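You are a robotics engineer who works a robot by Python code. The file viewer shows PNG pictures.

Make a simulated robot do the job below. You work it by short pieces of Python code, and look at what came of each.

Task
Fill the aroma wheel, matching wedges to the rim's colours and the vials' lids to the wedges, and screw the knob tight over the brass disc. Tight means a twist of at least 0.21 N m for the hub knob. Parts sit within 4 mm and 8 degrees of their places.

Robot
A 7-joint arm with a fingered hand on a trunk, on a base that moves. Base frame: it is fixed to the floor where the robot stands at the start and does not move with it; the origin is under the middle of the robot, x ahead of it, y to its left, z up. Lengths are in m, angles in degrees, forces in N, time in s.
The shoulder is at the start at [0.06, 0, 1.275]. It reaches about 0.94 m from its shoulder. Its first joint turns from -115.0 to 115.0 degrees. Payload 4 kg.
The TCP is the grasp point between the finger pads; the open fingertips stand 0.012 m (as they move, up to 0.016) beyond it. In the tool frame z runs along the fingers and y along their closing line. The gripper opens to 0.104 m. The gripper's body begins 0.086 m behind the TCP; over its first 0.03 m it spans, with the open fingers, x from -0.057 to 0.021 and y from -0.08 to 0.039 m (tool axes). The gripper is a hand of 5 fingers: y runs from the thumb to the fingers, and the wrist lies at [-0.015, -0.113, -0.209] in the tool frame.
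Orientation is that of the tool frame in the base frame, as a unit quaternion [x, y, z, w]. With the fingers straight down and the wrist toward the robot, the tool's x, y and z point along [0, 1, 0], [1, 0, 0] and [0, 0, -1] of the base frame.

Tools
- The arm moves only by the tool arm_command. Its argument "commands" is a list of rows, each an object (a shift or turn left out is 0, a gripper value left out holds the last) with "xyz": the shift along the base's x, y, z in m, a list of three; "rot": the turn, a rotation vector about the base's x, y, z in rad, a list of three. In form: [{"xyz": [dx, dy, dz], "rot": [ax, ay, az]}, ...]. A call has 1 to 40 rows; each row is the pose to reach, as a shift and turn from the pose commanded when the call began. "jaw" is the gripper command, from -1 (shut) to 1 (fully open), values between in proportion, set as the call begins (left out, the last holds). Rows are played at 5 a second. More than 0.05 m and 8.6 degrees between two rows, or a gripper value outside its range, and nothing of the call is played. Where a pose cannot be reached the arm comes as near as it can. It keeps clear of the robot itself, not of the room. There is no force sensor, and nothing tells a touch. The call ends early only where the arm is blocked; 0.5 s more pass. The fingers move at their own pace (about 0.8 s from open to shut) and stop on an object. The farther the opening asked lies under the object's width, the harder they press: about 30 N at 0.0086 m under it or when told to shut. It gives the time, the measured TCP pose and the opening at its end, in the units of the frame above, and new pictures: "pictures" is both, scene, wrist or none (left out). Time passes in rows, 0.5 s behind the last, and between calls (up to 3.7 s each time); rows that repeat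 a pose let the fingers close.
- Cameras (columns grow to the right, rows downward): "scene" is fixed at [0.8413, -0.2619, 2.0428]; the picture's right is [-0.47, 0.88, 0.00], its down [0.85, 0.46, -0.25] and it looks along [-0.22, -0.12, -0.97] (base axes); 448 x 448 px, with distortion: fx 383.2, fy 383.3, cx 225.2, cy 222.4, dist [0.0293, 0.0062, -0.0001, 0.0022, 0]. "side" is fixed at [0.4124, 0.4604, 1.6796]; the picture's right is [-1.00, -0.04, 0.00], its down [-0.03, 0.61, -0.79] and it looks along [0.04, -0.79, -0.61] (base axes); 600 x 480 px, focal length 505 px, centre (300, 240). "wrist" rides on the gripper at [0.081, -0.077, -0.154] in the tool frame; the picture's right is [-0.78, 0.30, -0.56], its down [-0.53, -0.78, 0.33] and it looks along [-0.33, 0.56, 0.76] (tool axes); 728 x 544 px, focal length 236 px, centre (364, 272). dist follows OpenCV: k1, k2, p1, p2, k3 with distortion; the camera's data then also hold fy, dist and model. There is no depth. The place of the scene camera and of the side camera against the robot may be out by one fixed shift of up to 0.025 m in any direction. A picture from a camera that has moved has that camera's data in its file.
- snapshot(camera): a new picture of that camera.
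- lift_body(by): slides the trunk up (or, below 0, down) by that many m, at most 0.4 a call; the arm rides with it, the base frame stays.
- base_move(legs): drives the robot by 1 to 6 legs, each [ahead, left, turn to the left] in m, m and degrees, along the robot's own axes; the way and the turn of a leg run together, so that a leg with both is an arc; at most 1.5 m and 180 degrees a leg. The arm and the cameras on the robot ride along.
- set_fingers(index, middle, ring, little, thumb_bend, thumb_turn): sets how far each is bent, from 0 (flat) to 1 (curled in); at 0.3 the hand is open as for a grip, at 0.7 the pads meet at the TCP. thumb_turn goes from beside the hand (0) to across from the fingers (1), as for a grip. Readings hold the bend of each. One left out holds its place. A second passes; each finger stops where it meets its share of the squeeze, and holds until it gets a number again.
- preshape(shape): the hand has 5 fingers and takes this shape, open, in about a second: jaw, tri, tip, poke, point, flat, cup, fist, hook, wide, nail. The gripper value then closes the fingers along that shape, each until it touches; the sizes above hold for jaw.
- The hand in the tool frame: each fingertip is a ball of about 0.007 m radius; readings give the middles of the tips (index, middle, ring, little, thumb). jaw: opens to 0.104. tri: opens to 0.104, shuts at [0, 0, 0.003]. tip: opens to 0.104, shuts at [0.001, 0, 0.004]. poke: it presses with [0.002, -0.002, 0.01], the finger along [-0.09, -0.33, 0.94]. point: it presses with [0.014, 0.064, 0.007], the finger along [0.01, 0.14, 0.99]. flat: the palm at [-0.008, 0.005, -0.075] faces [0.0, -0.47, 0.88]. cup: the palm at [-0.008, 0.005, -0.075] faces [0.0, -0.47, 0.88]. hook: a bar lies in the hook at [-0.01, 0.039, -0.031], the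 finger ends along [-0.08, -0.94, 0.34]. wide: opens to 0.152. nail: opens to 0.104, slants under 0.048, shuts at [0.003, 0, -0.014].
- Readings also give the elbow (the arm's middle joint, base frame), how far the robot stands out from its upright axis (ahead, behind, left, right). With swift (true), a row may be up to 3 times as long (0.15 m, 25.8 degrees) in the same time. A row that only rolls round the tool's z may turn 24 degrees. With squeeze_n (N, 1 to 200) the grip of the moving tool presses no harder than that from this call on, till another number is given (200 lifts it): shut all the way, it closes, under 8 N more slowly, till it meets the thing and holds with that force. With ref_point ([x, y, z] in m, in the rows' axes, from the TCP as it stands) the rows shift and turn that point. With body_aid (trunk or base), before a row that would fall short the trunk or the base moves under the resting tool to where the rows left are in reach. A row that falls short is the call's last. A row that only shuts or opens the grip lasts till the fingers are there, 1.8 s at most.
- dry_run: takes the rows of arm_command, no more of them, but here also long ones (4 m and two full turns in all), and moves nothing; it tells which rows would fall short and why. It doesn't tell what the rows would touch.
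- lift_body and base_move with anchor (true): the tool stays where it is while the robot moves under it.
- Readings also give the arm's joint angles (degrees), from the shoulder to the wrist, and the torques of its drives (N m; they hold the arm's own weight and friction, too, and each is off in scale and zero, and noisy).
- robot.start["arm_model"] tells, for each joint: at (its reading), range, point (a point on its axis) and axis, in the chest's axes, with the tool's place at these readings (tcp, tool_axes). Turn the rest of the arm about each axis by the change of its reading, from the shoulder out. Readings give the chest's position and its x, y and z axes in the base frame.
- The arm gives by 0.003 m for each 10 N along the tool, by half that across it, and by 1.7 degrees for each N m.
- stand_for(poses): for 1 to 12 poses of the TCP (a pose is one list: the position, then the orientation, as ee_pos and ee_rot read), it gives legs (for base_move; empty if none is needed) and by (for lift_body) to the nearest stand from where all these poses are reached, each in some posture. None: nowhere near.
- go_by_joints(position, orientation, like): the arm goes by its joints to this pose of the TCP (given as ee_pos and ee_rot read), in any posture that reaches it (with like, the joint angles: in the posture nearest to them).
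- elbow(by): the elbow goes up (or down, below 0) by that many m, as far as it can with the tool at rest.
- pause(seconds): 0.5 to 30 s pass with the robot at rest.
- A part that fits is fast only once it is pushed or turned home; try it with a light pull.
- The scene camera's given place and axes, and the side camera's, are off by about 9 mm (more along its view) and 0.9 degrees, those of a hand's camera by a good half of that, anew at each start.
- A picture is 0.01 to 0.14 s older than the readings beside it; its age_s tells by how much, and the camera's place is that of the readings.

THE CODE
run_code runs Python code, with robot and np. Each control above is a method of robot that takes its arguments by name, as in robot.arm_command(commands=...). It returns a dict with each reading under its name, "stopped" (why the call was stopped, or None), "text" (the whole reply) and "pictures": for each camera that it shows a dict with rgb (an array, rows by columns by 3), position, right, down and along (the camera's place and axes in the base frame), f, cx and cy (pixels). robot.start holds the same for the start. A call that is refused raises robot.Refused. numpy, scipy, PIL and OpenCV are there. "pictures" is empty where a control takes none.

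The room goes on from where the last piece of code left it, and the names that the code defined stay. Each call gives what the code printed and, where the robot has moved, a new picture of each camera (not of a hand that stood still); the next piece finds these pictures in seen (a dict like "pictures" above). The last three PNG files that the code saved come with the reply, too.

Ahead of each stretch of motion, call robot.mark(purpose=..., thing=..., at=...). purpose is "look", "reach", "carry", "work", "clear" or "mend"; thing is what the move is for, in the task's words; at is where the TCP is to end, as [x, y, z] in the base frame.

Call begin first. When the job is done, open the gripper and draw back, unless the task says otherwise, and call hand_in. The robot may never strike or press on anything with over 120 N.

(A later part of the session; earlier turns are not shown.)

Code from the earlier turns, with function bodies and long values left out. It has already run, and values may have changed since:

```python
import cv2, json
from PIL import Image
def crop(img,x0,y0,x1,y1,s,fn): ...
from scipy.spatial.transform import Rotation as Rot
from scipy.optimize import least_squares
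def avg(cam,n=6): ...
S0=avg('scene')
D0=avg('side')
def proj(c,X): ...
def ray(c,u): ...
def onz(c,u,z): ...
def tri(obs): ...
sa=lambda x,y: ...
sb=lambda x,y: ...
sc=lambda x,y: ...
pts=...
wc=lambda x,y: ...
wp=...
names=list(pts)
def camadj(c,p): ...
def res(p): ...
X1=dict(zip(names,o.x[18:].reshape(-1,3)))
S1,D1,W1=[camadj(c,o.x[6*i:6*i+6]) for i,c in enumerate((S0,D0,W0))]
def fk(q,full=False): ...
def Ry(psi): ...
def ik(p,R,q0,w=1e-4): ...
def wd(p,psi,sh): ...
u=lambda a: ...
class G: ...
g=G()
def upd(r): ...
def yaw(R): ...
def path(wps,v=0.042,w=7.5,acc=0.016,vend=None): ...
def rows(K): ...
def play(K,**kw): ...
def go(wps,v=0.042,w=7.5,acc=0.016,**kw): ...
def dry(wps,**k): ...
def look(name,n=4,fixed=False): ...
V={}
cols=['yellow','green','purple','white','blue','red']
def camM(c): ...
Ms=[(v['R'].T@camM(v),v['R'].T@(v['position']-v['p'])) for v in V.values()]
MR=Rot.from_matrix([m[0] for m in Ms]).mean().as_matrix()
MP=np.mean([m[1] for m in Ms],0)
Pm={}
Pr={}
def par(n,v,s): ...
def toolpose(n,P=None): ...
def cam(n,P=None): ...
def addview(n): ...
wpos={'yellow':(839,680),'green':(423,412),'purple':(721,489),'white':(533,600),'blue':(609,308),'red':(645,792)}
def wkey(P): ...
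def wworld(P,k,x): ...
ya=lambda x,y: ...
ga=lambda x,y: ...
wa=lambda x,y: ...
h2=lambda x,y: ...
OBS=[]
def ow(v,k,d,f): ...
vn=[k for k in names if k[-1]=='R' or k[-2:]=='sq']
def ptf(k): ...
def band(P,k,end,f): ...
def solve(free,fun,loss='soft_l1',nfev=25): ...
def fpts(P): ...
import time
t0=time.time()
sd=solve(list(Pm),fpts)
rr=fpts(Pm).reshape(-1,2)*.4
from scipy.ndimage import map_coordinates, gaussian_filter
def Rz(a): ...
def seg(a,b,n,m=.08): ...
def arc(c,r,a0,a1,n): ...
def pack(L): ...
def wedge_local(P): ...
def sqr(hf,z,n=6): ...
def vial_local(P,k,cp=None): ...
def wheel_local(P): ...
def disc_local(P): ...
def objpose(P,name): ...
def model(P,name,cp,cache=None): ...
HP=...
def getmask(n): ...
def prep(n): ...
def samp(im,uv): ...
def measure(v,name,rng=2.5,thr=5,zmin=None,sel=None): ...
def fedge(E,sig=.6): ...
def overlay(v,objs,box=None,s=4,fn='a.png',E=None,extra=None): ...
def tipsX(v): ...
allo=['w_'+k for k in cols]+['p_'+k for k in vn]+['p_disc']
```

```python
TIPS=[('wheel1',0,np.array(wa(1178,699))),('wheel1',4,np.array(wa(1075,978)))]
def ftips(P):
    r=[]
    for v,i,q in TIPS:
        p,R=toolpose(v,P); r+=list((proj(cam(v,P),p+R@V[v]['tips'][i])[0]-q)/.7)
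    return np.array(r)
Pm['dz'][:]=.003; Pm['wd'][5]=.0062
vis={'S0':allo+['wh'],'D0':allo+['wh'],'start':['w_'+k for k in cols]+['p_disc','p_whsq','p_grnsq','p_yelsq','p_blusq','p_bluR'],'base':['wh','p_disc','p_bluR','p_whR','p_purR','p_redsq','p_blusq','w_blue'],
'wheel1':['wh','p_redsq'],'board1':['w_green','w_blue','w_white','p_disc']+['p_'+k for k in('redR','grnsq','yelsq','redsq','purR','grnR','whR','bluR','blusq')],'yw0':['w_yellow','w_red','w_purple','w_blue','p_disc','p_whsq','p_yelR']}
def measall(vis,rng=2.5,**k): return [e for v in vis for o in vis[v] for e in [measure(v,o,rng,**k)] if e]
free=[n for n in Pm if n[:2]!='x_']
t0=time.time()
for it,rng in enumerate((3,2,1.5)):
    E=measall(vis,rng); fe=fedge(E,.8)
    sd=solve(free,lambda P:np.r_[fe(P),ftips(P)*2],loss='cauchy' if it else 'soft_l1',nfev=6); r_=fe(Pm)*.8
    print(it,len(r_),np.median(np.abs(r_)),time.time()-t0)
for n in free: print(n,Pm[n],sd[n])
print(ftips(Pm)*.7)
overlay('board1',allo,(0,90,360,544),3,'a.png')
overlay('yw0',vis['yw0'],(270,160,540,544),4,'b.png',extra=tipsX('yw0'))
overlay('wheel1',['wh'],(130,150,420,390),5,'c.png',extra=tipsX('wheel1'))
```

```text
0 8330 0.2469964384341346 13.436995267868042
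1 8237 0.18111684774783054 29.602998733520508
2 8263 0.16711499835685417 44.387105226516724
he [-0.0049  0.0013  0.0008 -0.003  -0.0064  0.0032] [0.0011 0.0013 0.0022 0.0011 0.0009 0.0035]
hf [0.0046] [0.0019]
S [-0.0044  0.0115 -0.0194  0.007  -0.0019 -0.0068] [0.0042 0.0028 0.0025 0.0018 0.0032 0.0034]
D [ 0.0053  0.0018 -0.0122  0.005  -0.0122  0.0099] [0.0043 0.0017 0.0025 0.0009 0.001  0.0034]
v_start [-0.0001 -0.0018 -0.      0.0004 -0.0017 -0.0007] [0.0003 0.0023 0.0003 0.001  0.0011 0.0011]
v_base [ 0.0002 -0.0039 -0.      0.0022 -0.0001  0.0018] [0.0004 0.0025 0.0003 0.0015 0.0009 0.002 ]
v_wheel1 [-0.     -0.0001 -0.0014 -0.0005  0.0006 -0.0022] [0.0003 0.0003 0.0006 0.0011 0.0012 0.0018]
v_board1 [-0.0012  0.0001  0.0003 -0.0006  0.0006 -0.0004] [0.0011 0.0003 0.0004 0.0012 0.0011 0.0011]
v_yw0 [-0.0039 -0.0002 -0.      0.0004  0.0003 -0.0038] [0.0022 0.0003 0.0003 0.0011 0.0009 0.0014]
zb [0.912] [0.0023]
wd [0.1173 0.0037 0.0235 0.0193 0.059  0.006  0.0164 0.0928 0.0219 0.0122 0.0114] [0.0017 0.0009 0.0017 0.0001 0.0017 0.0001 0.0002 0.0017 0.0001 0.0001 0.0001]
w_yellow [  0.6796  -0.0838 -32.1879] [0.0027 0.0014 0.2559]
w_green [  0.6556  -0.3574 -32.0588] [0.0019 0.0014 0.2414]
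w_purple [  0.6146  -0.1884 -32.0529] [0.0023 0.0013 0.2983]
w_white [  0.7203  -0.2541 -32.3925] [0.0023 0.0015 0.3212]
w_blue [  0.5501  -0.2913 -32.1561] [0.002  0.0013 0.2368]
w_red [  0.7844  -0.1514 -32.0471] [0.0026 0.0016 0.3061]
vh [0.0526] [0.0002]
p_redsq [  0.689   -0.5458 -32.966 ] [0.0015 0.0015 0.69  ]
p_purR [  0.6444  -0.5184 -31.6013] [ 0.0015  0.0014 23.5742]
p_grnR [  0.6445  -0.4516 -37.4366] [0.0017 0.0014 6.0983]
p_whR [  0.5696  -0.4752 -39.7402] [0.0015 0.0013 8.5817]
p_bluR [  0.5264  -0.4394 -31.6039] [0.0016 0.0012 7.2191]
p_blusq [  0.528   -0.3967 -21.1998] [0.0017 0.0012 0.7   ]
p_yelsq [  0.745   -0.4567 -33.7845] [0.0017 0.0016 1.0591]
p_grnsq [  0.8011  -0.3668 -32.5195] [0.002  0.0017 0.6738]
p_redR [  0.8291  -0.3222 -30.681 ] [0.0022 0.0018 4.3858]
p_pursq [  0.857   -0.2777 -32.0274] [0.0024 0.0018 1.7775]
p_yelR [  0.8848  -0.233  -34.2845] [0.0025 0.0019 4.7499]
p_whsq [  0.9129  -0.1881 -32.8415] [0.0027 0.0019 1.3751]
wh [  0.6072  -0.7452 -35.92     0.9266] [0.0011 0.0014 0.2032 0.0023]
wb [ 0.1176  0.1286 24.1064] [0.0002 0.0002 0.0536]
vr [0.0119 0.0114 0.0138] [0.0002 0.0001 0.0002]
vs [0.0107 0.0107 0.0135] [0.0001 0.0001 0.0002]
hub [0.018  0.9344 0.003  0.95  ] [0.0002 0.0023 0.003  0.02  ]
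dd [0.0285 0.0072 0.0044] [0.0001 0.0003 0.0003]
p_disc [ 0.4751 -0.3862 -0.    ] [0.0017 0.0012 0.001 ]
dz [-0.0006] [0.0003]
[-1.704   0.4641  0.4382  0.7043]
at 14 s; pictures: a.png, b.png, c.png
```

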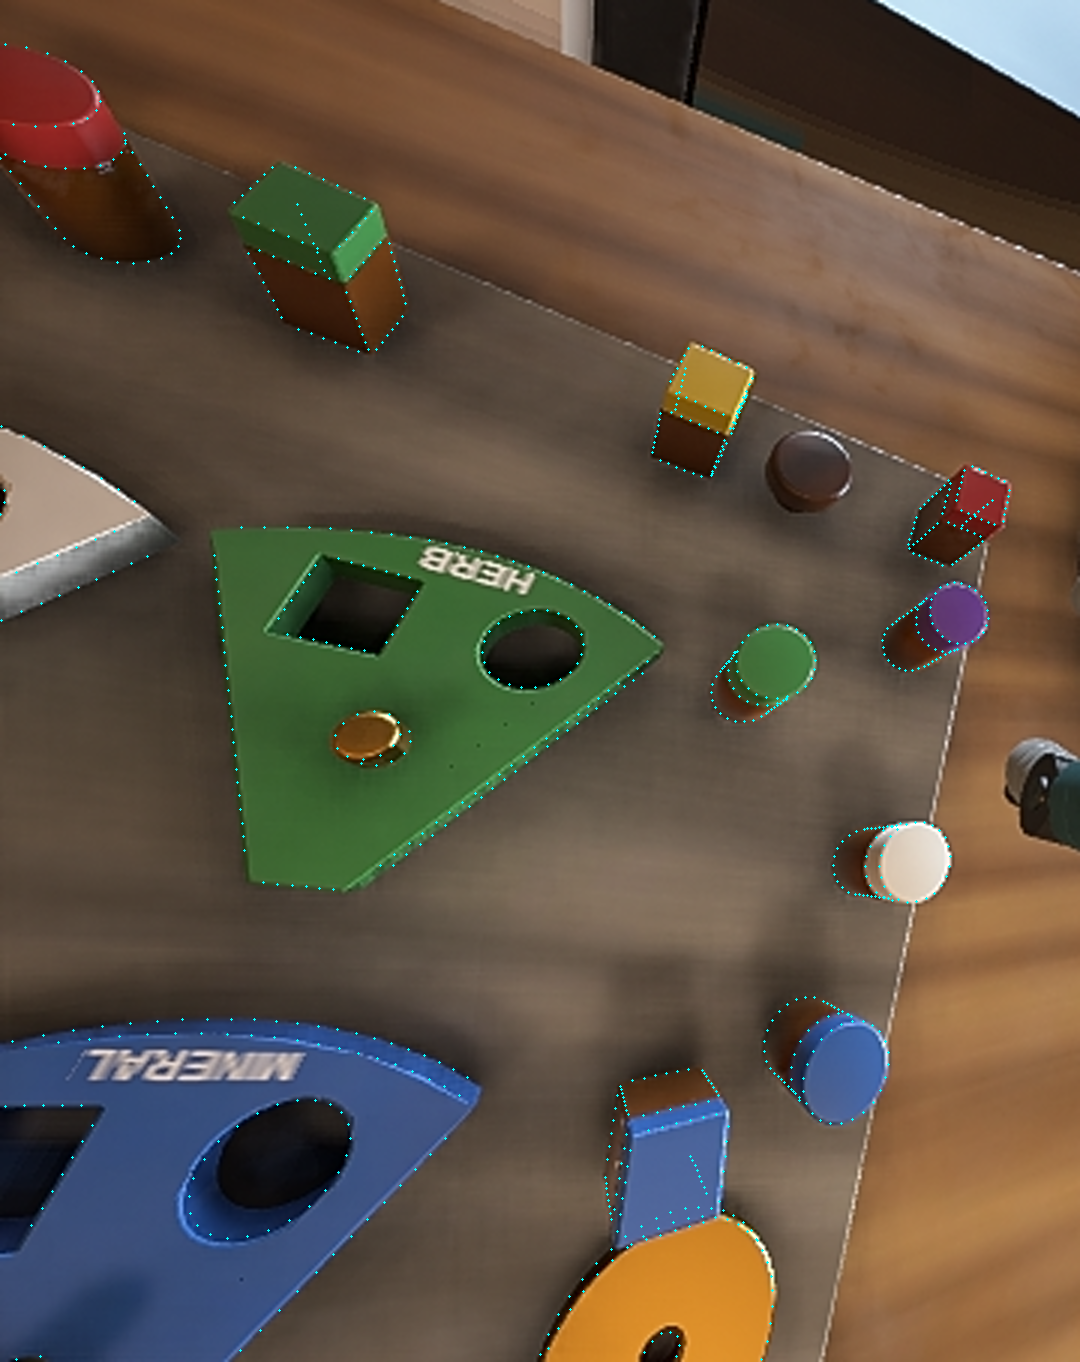

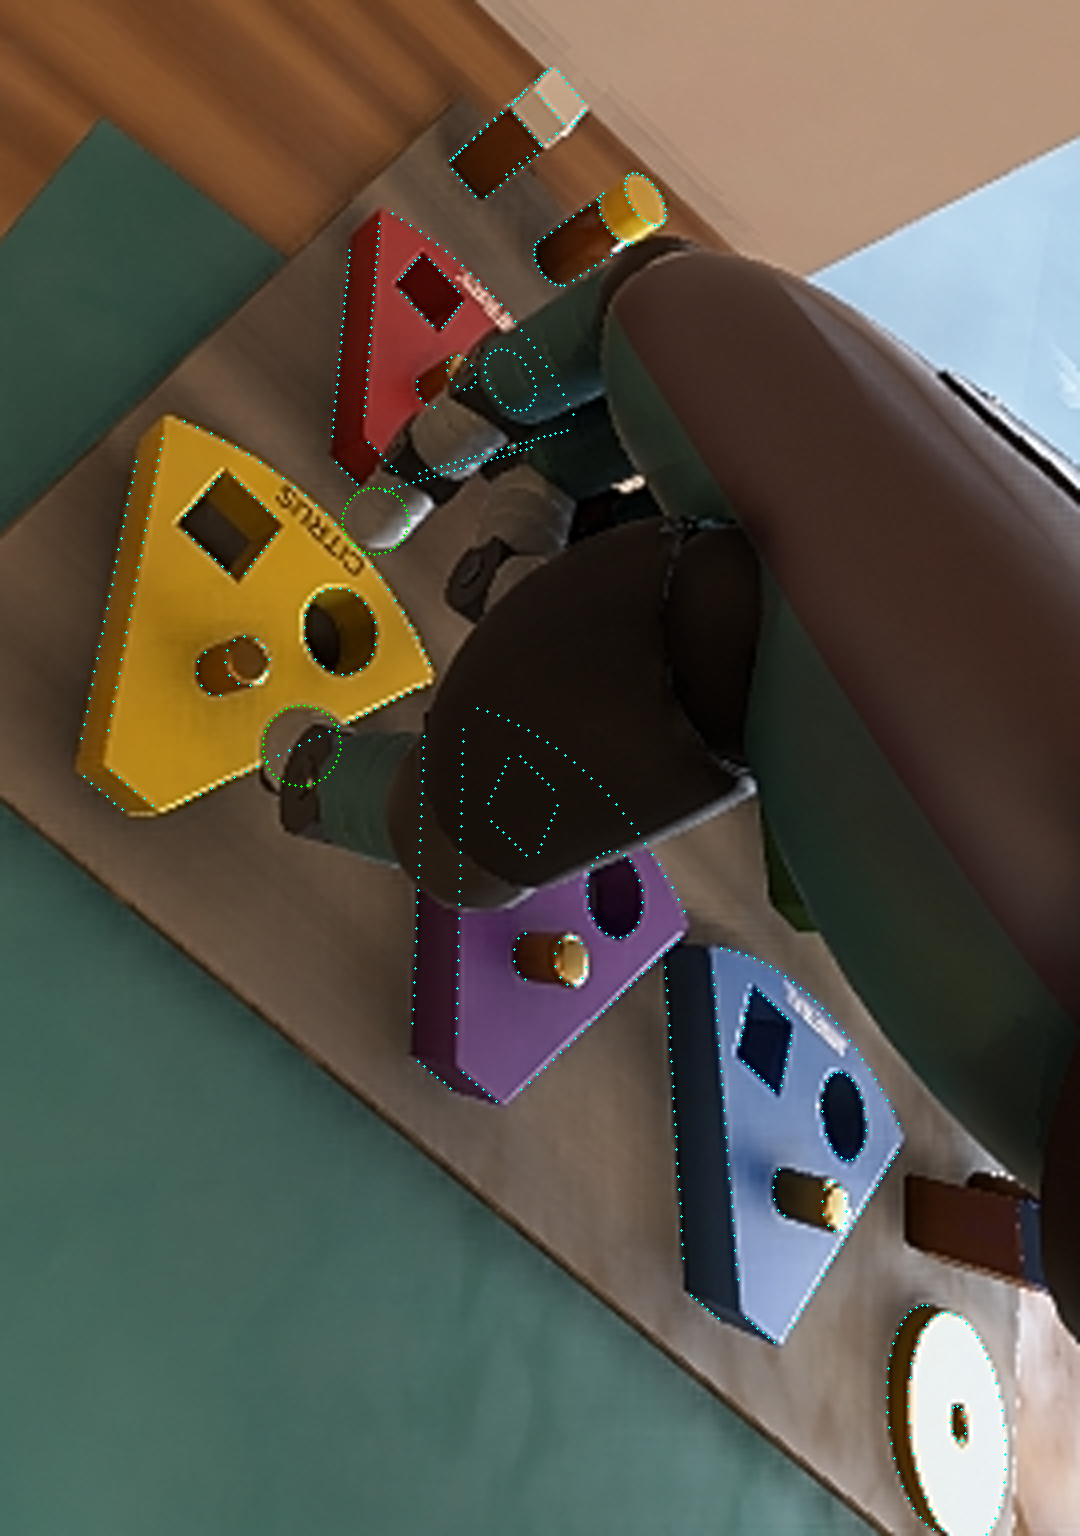

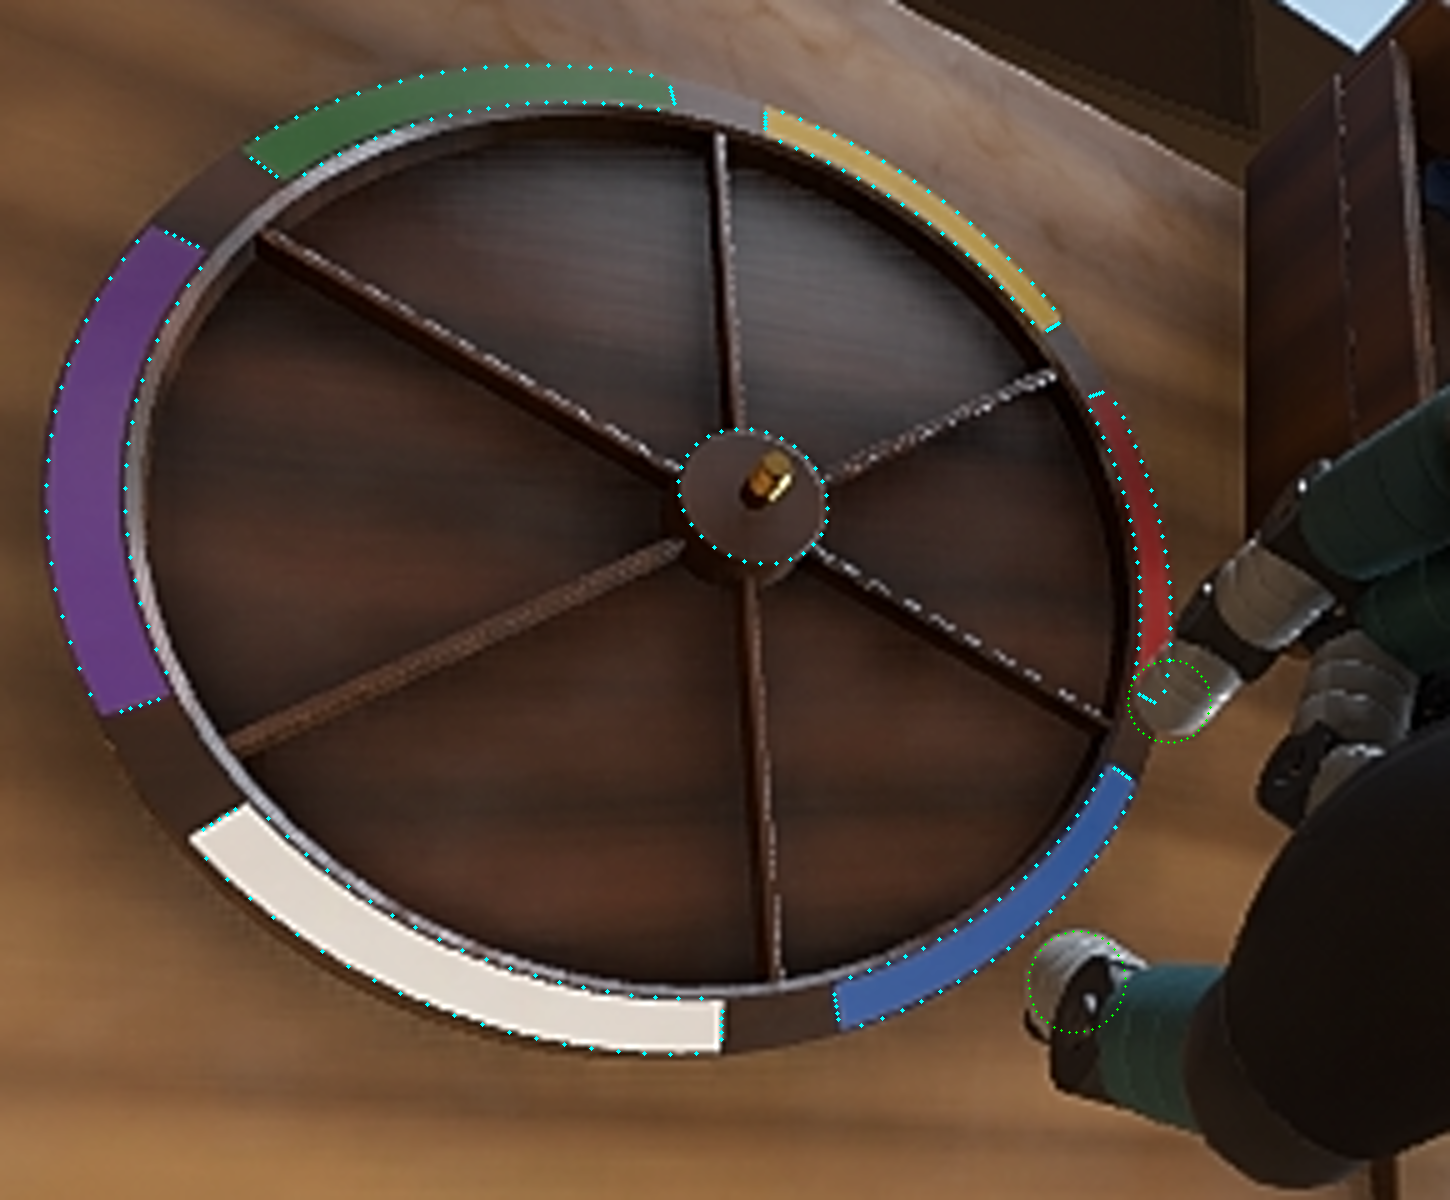

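```python
def rob(r,c=1.2): return np.sign(r)*c*np.sqrt(np.log1p((r/c)**2))
def addview(n): par('v_'+n,np.zeros(6),[.0005]*3+[.0017]*3)
for n in V:
    if not V[n].get('kind'): addview(n)
Pm['hf'][:]=0
for k in vn:
    if k[-1]=='R': Pm['p_'+k][2]=0; Pr['p_'+k][0][2]=0; Pr['p_'+k][1][2]=1e-3
free=[n for n in Pm if n[:2]!='x_' and n!='hf']
def bundle(vis,free,rngs=(2,1.5),sig=.8,nfev=6,extra=None,**k):
    for rng in rngs:
        E=measall(vis,rng,**k); fe=fedge(E,1)
        sd=solve(free,lambda P:np.r_[rob(fe(P),.6)/sig,ftips(P) if 'he' in free else [],extra(P) if extra else []],loss='linear',nfev=nfev); r_=fe(Pm)
    print('n',len(r_),'med',np.median(np.abs(r_)).round(3)); g.E=E
    return sd
# view noise must not absorb the mount: tips are evaluated in the tool frame, so they are independent of it
fe=fedge(E,1); sd=solve(free,lambda P:np.r_[fe(P)*.3,ftips(P)],loss='linear',nfev=6)
sd=bundle(vis,free,(2,1.5,1.5),sig=1.0)
for n in free: print(n,Pm[n],sd[n])
print(ftips(Pm)*.7)
for n in V:
    if not V[n].get('kind'):
        p,R=toolpose(n); print(n,((p-V[n]['p'])*1e3).round(1),np.degrees(Rot.from_matrix(R@V[n]['R'].T).as_rotvec()).round(2))
def ortho(v,c0,ang,half,z,res=.00025,fn='a.png'):
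    c=cam(v);a=np.arange(-half,half,res);xx,yy=np.meshgrid(a,-a);X=np.stack([xx,yy,0*xx],-1).reshape(-1,3)@Rz(ang).T+[c0[0],c0[1],z]
    uv=proj(c,X).reshape(len(a),len(a),2).astype(np.float32)-.5
    o=cv2.remap(V[v]['rgb'],uv[...,0],uv[...,1],cv2.INTER_CUBIC)
    if fn: Image.fromarray(o).save(fn)
    return o
o=ortho('wheel1',Pm['wh'],Pm['wh'][2]+30,.14,Pm['wh'][3],.0002,None); o=(255*(o/255.)**.6).astype(np.uint8)
for rr_ in(.11,.115,.12): 
    for a in np.arange(0,360,3): cv2.circle(o,(int(700+rr_/.0002*np.cos(np.radians(a))),int(700+rr_/.0002*np.sin(np.radians(a)))),1,(0,255,0),-1)
for a in range(0,360,60):
    for rr_ in np.arange(.02,.12,.004): cv2.circle(o,(int(700+rr_/.0002*np.cos(np.radians(a))),int(700+rr_/.0002*np.sin(np.radians(a)))),1,(0,255,0),-1)
Image.fromarray(o).save('a.png'); print(cam('wheel1')['position'])
```

```text
n 8251 med 0.162
he [-0.0045  0.0018  0.0015 -0.0025 -0.0068  0.0088] [0.0008 0.0007 0.0015 0.0011 0.001  0.0011]
S [-0.0012  0.0115 -0.017   0.0069 -0.0014 -0.0104] [0.0043 0.0027 0.0022 0.0022 0.0039 0.0012]
D [ 0.0089  0.005  -0.0107  0.005  -0.0125  0.0067] [0.0016 0.0014 0.0021 0.001  0.0012 0.0011]
v_start [ 0.0003  0.0003  0.0002  0.0005 -0.0013  0.0004] [0.0005 0.0005 0.0005 0.0012 0.0011 0.001 ]
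v_base [ 0.0001 -0.      0.      0.0007  0.0001  0.0003] [0.0005 0.0005 0.0005 0.0011 0.001  0.001 ]
v_wheel1 [-0.0001 -0.0003 -0.0005 -0.0011  0.0009 -0.0008] [0.0004 0.0004 0.0004 0.0013 0.0014 0.0013]
v_board1 [ 0.0002 -0.0002  0.0005 -0.0003  0.0006  0.0006] [0.0004 0.0003 0.0004 0.0014 0.0013 0.001 ]
v_yw0 [-0.0005  0.0003 -0.0003  0.0007  0.0001 -0.0013] [0.0004 0.0004 0.0004 0.0013 0.0012 0.0011]
zb [0.9115] [0.0015]
wd [0.1165 0.003  0.0224 0.0193 0.0579 0.006  0.0164 0.0918 0.022  0.0122 0.0114] [0.002  0.0011 0.0021 0.0002 0.0021 0.0001 0.0003 0.0021 0.0001 0.0001 0.0001]
w_yellow [  0.6824  -0.083  -32.3049] [0.0007 0.0011 0.2174]
w_green [  0.6574  -0.3574 -32.2484] [0.0006 0.001  0.1945]
w_purple [  0.617   -0.1876 -32.2724] [0.0006 0.001  0.3007]
w_white [  0.7226  -0.254  -32.4182] [0.0007 0.0011 0.3239]
w_blue [  0.552   -0.2906 -32.4278] [0.0006 0.001  0.1999]
w_red [  0.7873  -0.1511 -32.2214] [0.0007 0.0011 0.3059]
vh [0.0527] [0.0002]
p_redsq [  0.6902  -0.546  -33.198 ] [0.0006 0.001  0.8579]
p_purR [ 0.6455 -0.5183  0.    ] [0.0006 0.001  0.001 ]
p_grnR [ 0.646  -0.4516  0.    ] [0.0006 0.001  0.001 ]
p_whR [ 0.5708 -0.4748  0.    ] [0.0005 0.001  0.001 ]
p_bluR [ 0.5276 -0.4389 -0.    ] [0.0005 0.0009 0.001 ]
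p_blusq [  0.5294  -0.3961 -21.0652] [0.0005 0.001  0.8605]
p_yelsq [  0.7467  -0.457  -34.1031] [0.0006 0.0011 1.3579]
p_grnsq [  0.8032  -0.3672 -32.8347] [0.0006 0.0011 0.8454]
p_redR [ 0.8315 -0.3227 -0.    ] [0.0007 0.0011 0.001 ]
p_pursq [  0.8597  -0.2779 -32.3636] [0.0008 0.0012 2.2483]
p_yelR [ 0.8878 -0.2332 -0.    ] [0.0008 0.0012 0.001 ]
p_whsq [  0.9161  -0.1882 -33.0822] [0.0008 0.0012 1.7754]
wh [  0.6074  -0.7457 -36.1256   0.9263] [0.0006 0.001  0.0976 0.0015]
wb [ 0.118   0.1292 24.0994] [0.0002 0.0002 0.068 ]
vr [0.0118 0.0114 0.0137] [0.0001 0.0001 0.0003]
vs [0.0108 0.0107 0.0135] [0.0001 0.0001 0.0003]
hub [0.0181 0.9341 0.003  0.95  ] [0.0002 0.0016 0.003  0.02  ]
dd [0.0287 0.0072 0.0049] [0.0001 0.0004 0.0003]
p_disc [ 0.4764 -0.3856  0.    ] [0.0006 0.0009 0.001 ]
dz [-0.0006] [0.0004]
[-1.3346  0.0349  1.1808  0.312 ]
start [ 0.4 -0.4  0.3] [ 0.1  -0.16  0.03]
base [ 1.  -0.3  0. ] [ 0.05 -0.09 -0.06]
wheel1 [0.6 0.2 0.2] [-0.    0.04  0.06]
board1 [-0.9  0.3 -0.4] [-0.03  0.13  0.01]
yw0 [-0.5  0.6 -0.1] [-0.02  0.12 -0.09]
[ 0.4889 -0.6461  1.2042]
at 14 s; pictures: a.png
```

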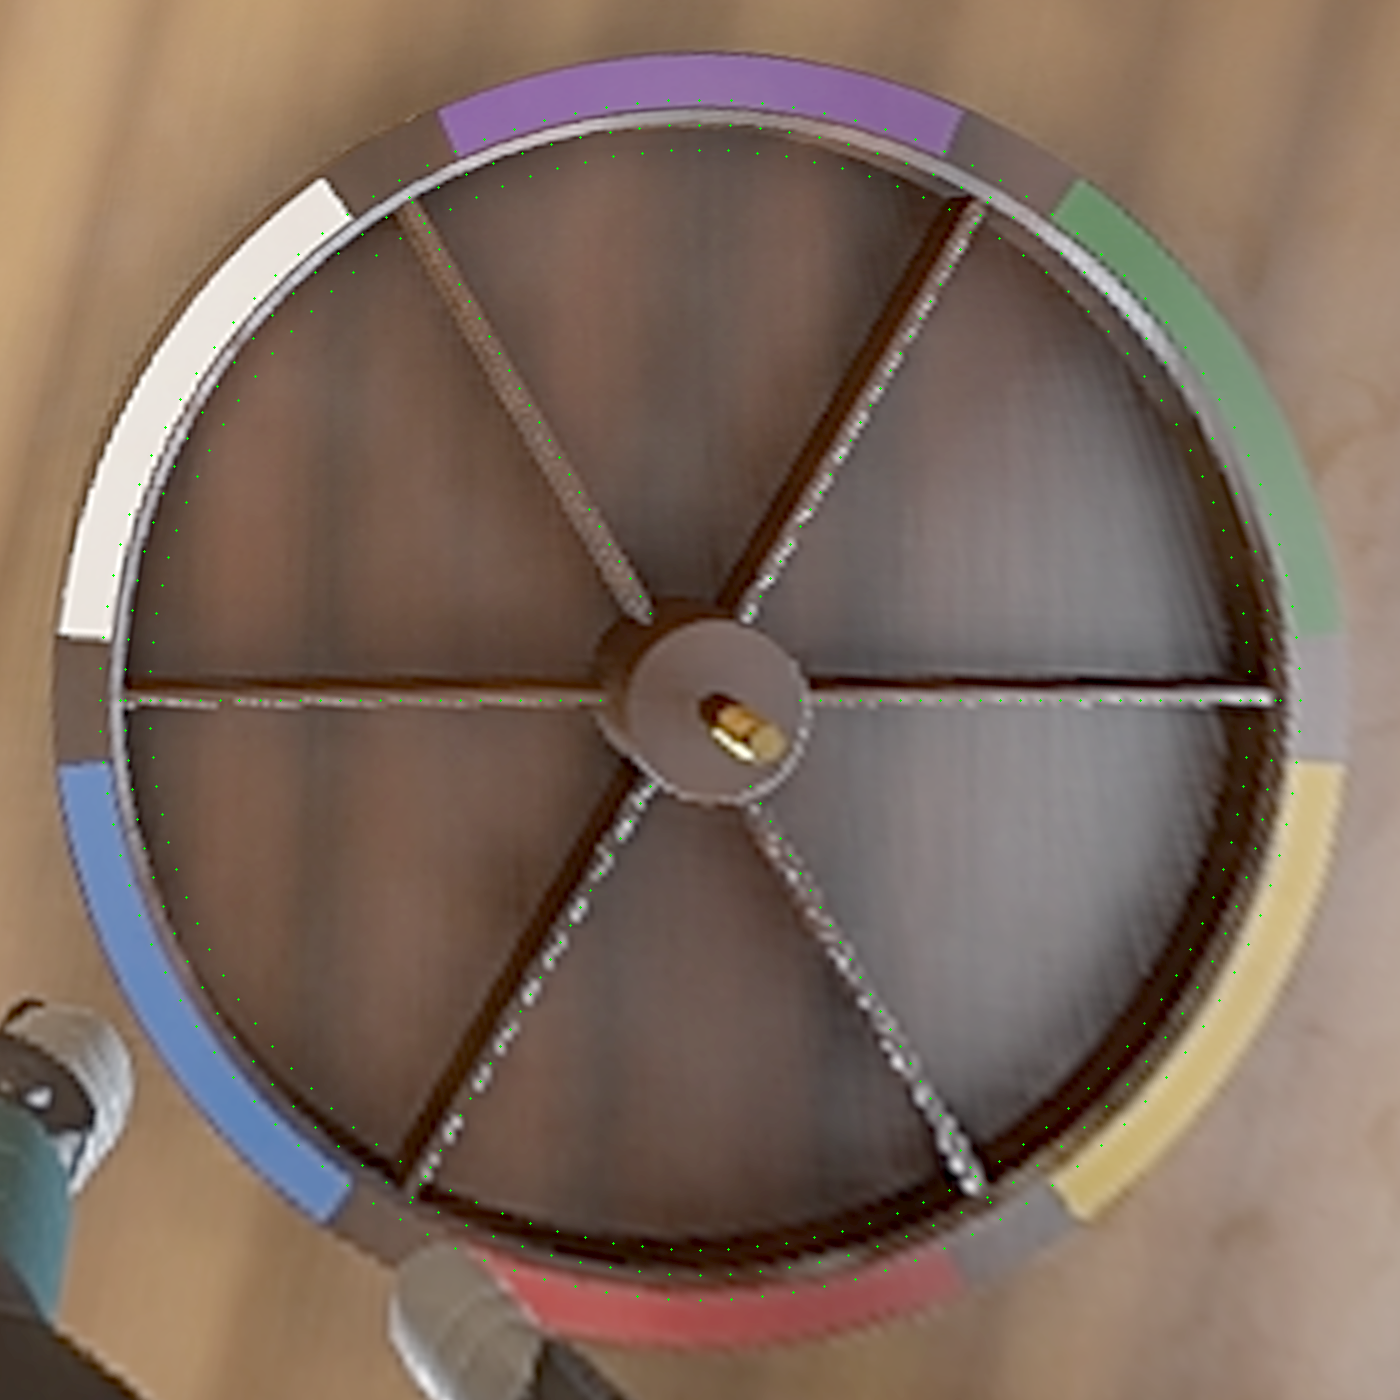

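```python
sh_=0.1143-Pm['wd'][0]
for i in(0,2,4,7): Pm['wd'][i]+=sh_
Pm['wd'][1]+=sh_/2; Pr['wd']=(Pm['wd'].copy(),np.array([1e-6]+[.002]*10)); print(Pm['wd'])
par('zf',.9148,.002)
def look(name,n=4):
    c=avg('wrist',n); c['p']=g.p.copy(); c['R']=g.R.copy(); c['tips']=np.array(g.r['fingertips']); c['cp']=g.cp.copy(); c['cpsi']=g.cpsi; c['q']=g.q.copy(); V[name]=c; addview(name); g.last=name; return c
def seterr(v):
    p,R=toolpose(v); g.err=p-g.cp; g.erot=np.degrees(Rot.from_matrix(R@g.cR.T).as_rotvec()); print('tool',p,'err mm',(g.err*1e3).round(1),g.erot.round(2))
seterr('yw0')
pg=np.r_[Pm['w_yellow'][:2],Pm['zb']+Pm['wd'][3]+.0127]
robot.mark(purpose="reach",thing="yellow wedge",at=pg.tolist())
r=go([(pg-g.err+[0,0,.025],-31),(pg-g.err,-32)],acc=.010,jaw=-0.45)
look('yw1'); vis['yw1']=['w_yellow','w_red','w_purple','w_blue','p_whsq','p_yelR','p_disc']
bundle({'yw1':vis['yw1']},['v_yw1'],(3,2,1.5)); print(Pm['v_yw1']); seterr('yw1'); print(pg,r['fingertips'])
overlay('yw1',vis['yw1'],(260,200,460,400),6,'a.png',extra=tipsX('yw1'))
```

```text
[0.1143 0.0019 0.0202 0.0193 0.0557 0.006  0.0164 0.0897 0.022  0.0122 0.0114]
tool [ 0.6806 -0.0767  1.0047] err mm [ 1.6  1.3 -0.3] [ 0.02 -0.14 -0.07]
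t 16.2 p [ 0.6819 -0.0832  0.9437] err mm [ 1.1  1.1 -0.1] rot [-0.06  0.1   0.15] w 0.0284 q [-63.9  62.7 -21.6  86.9 138.8 -23.2 -74.1]
n 455 med 0.174
[-0.0003 -0.      0.0008 -0.0017  0.0009 -0.0003]
tool [ 0.68   -0.0827  0.9442] err mm [-0.8  1.6  0.3] [-0.18  0.27  0.17]
[ 0.6824 -0.083   0.9435] [[-0.0004, 0.0211, 0.0034], [-0.0094, -0.0043, -0.0471], [-0.0249, -0.0072, -0.055], [-0.036, -0.0077, -0.0621], [-0.0003, -0.0218, 0.0035]]
at 16 s; pictures: scene, wrist, side, a.png
```

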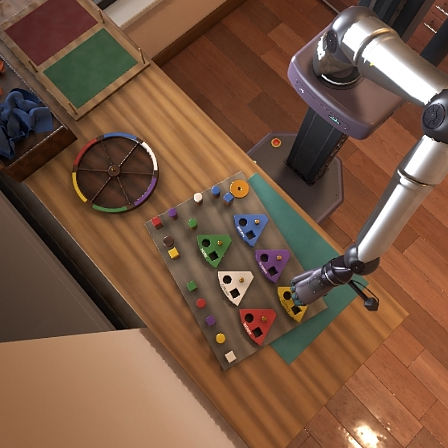

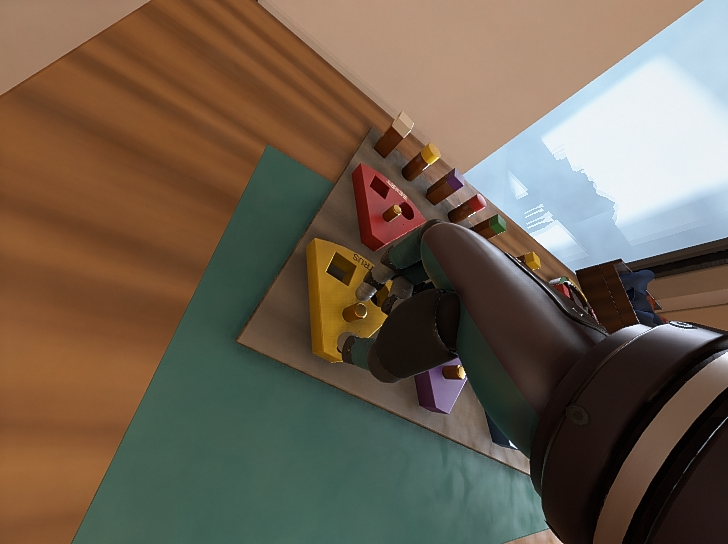

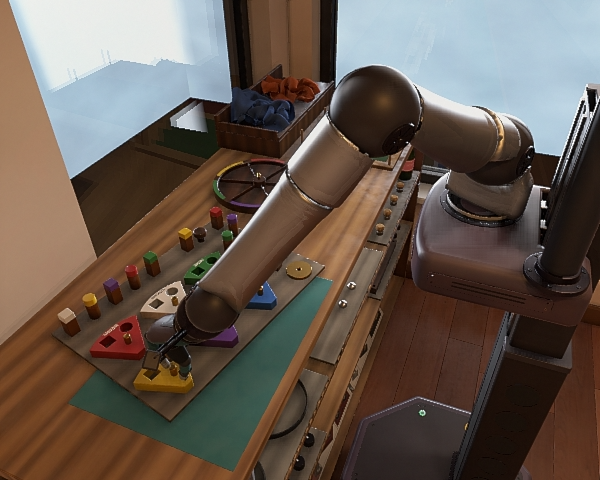

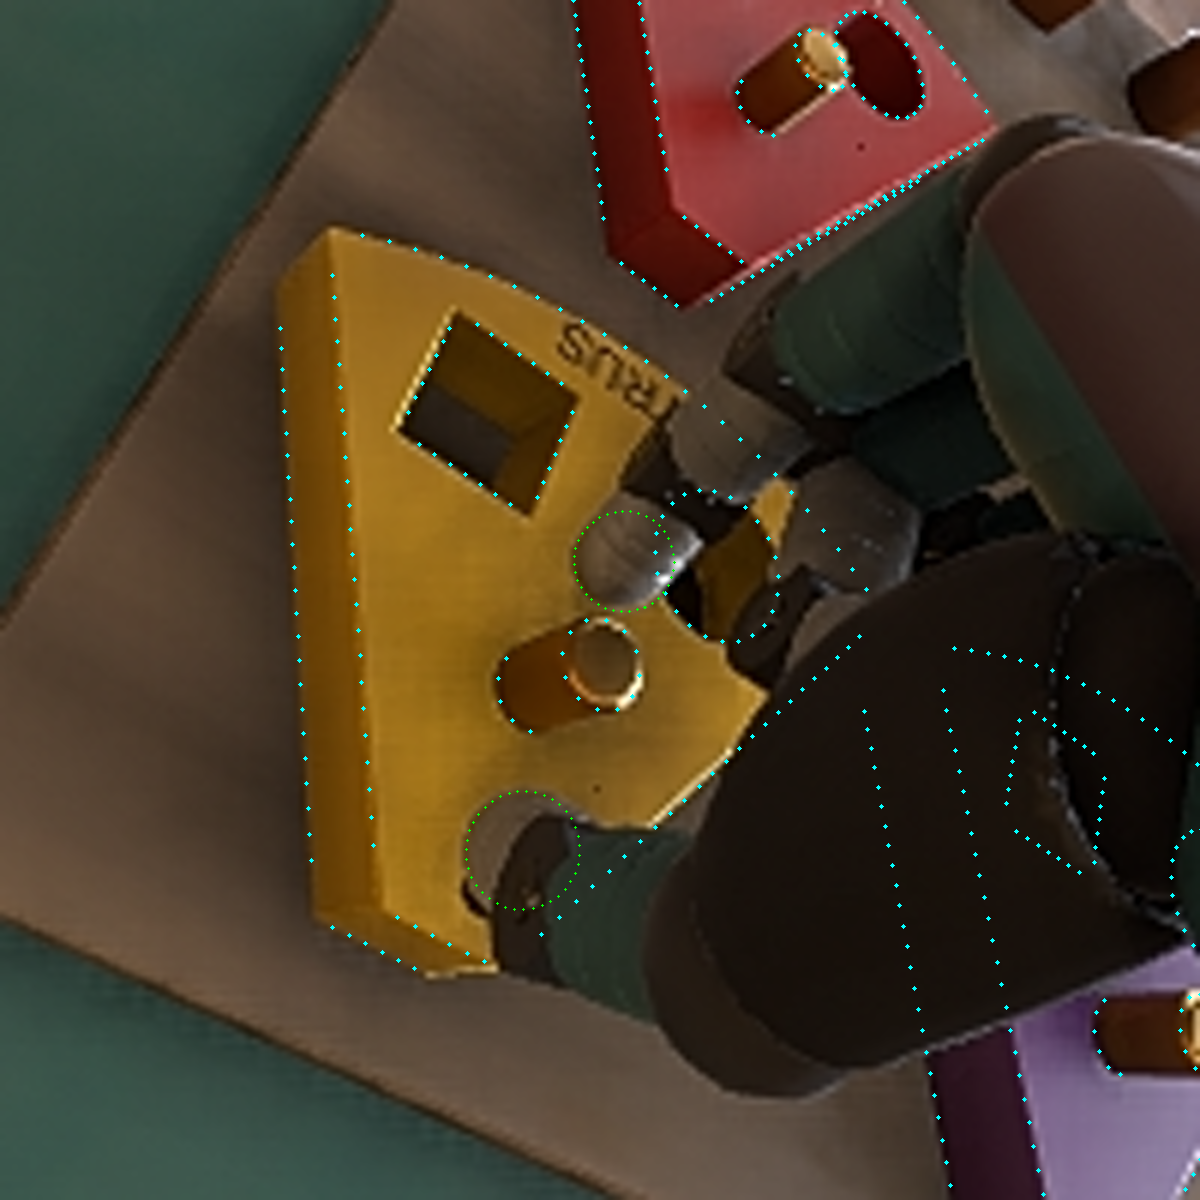

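```python
s=robot.snapshot(camera='wrist'); print(s['text']); c=s['pictures']['wrist']; print(c['position'],V['yw1']['position'])
p,R=toolpose('yw1'); print('peg in tool',R.T@(pg-p))
```

```text
taken
[0.6588 0.0278 1.098 ] [0.6588 0.0278 1.098 ]
peg in tool [0.001  0.0022 0.0007]
at 16 s; pictures: none, as the robot has not moved
```

```python
def hold(n=1,**kw): return play([np.r_[g.cp,g.cpsi]]*n,**kw)
r=hold(1,jaw=-1,squeeze_n=18); print(r['fingertips'],r['bend'])
look('yw2')
def mkq(name,src,sig=(.004,.004,.002,.05,.05,5)):
    R,t=objpose(Pm,src); par(name,[*t,0,0,Pm[src][2]],np.array(sig))
mkq('q_yellow','w_yellow')
bundle({'yw2':['q_yellow','w_red','w_purple','p_whsq','p_yelR','p_pursq','p_redR']},['v_yw2','q_yellow'],(3,2,1.5)); seterr('yw2'); print(Pm['q_yellow'],Pm['w_yellow'])
overlay('yw2',['q_yellow'],(280,220,430,380),7,'a.png',extra=tipsX('yw2'))
Rr=[]
tgt=np.r_[Pm['wh'][:2],0]+Pm['wd'][4]*u(Pm['wh'][2])
wps=[(g.cp+[0,0,.03],-32),(g.cp+[0,-.04,.075],-32),(tgt+[0,.06,1.015],-35),(tgt+[0,0,.972],-35.8)]
dry(wps)
```

```text
t 17.6 p [ 0.6821 -0.083   0.9436] err mm [ 1.3  1.3 -0.2] rot [-0.06  0.1   0.15] w 0.011 q [-63.9  62.7 -21.6  86.8 138.8 -23.3 -74.1]
[[0.0012, 0.011, 0.004], [-0.0091, -0.0028, -0.0502], [-0.0261, -0.0064, -0.0576], [-0.0358, -0.0085, -0.0635], [-0.0005, -0.0105, 0.0017]] [0.67, 0.95, 0.97, 0.98, 0.66, 1.0]
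n 562 med 0.15
tool [ 0.6801 -0.0825  0.944 ] err mm [-0.7  1.8  0.1] [-0.15  0.24  0.17]
[  0.6799  -0.0813   0.9116   0.0199  -0.0053 -31.7487] [  0.6824  -0.083  -32.3049]
every row is in reach
fingertips at the last pose, as now bent (base frame): [[0.663, -0.782, 0.969], [0.646, -0.782, 1.023], [0.633, -0.793, 1.032], [0.626, -0.801, 1.038], [0.645, -0.77, 0.971]]
at 18 s; pictures: scene, wrist, side, a.png
```

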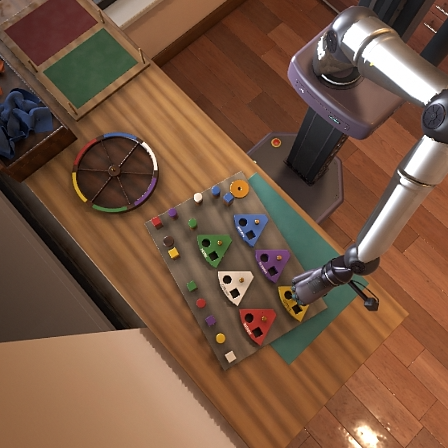

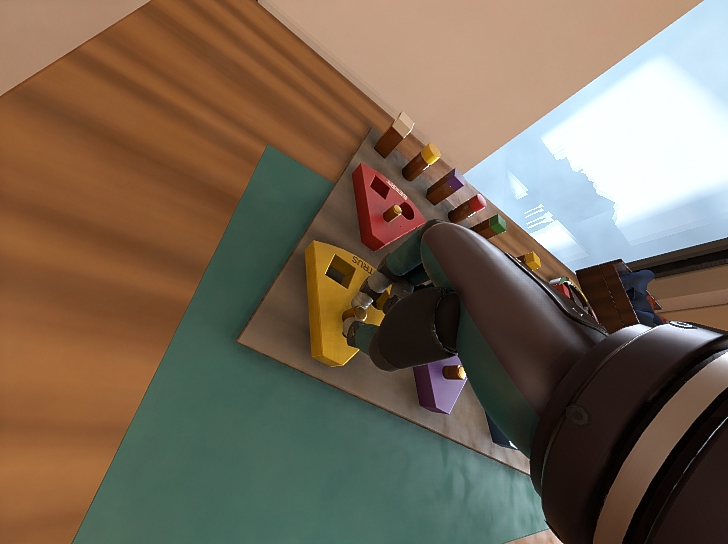

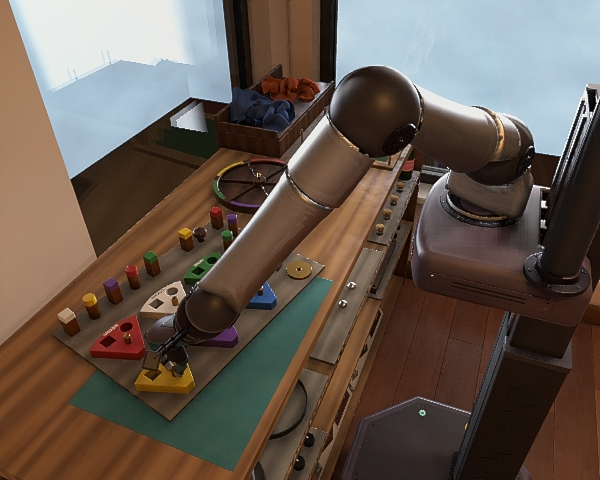

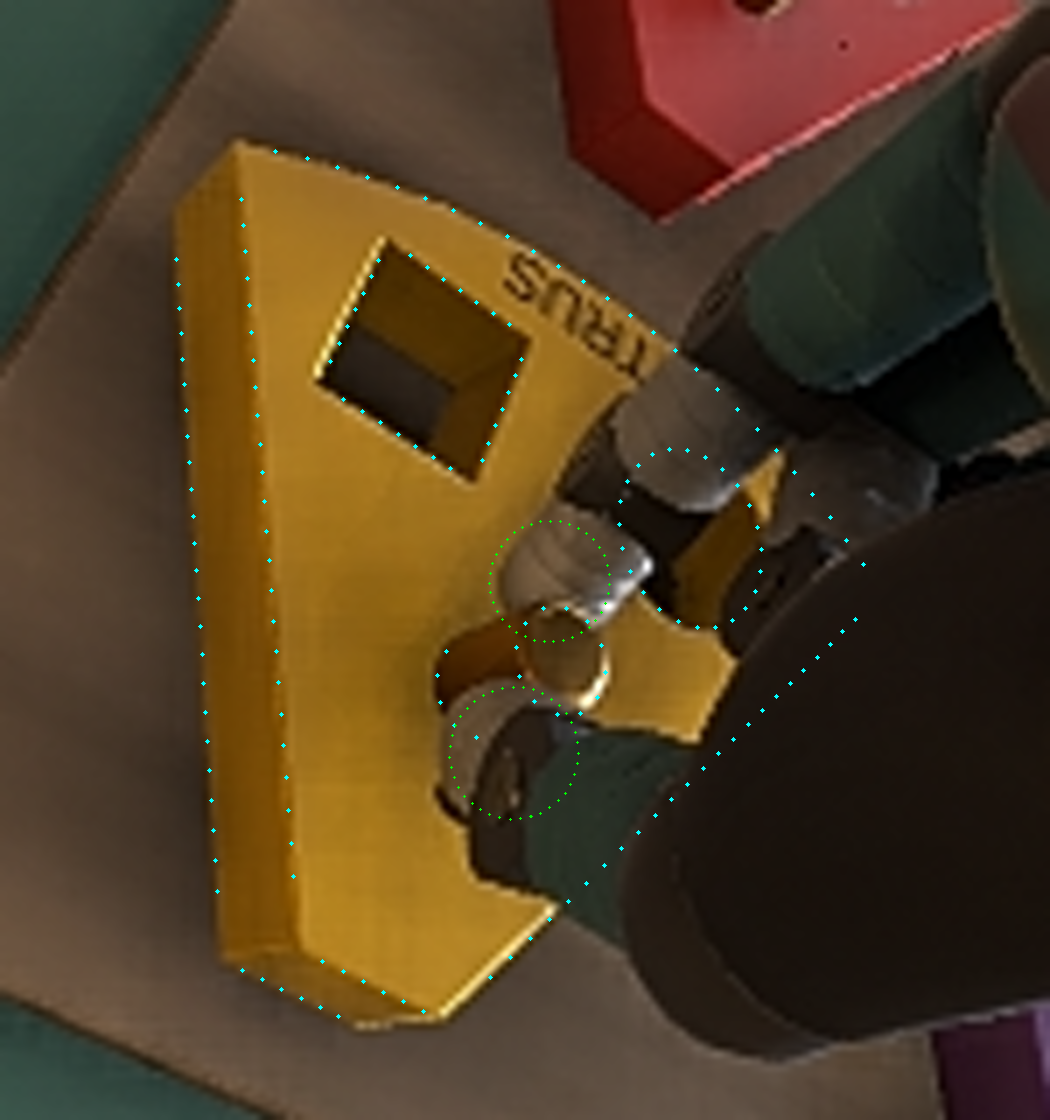

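```python
def inhand(v,name):
    p,R=toolpose(v); Ro,t=objpose(Pm,name); g.hR=R.T@Ro; g.ht=R.T@(t-p); return g.ht
def setq(v,name,sig=(.003,.003,.003,.06,.06,4)):
    p,R=toolpose(v); Ro=R@g.hR; t=p+R@g.ht; z=Ro[:,2]; ax=np.cross([0,0,1],z); s=np.linalg.norm(ax); rv=ax/(s+1e-12)*np.arcsin(s)
    Y=Rot.from_rotvec(rv).as_matrix().T@Ro; par(name,[*t,rv[0],rv[1],np.degrees(np.arctan2(Y[1,0],Y[0,0]))],np.array(sig))
print(inhand('yw2','q_yellow'))
robot.mark(purpose="carry",thing="yellow wedge",at=(tgt+[0,0,.947]).tolist())
e=np.array([0,.0015,0])
wps=[(g.cp+[0,0,.035],-32),(g.cp+[0,-.05,.075],-32),(tgt-e+[0,.05,1.015],-35.5),(tgt-e+[0,0,.99],-36.3),(tgt-e+[0,0,.972],-36.3)]
r=go(wps)
look('yw3'); setq('yw3','q_yellow')
overlay('yw3',['q_yellow','wh'],(180,180,460,460),4,'a.png')
```

```text
[ 0.001  -0.0007  0.0324]
t 23.5 p [ 0.6521 -0.7789  0.9737] err mm [-0.3  1.1  1.7] rot [-0.05 -0.15  0.3 ] w 0.0099 q [ 15.4  70.9 -26.4  61.3  71.2  25.4 -59.1]
at 23 s; pictures: scene, wrist, side, a.png
```

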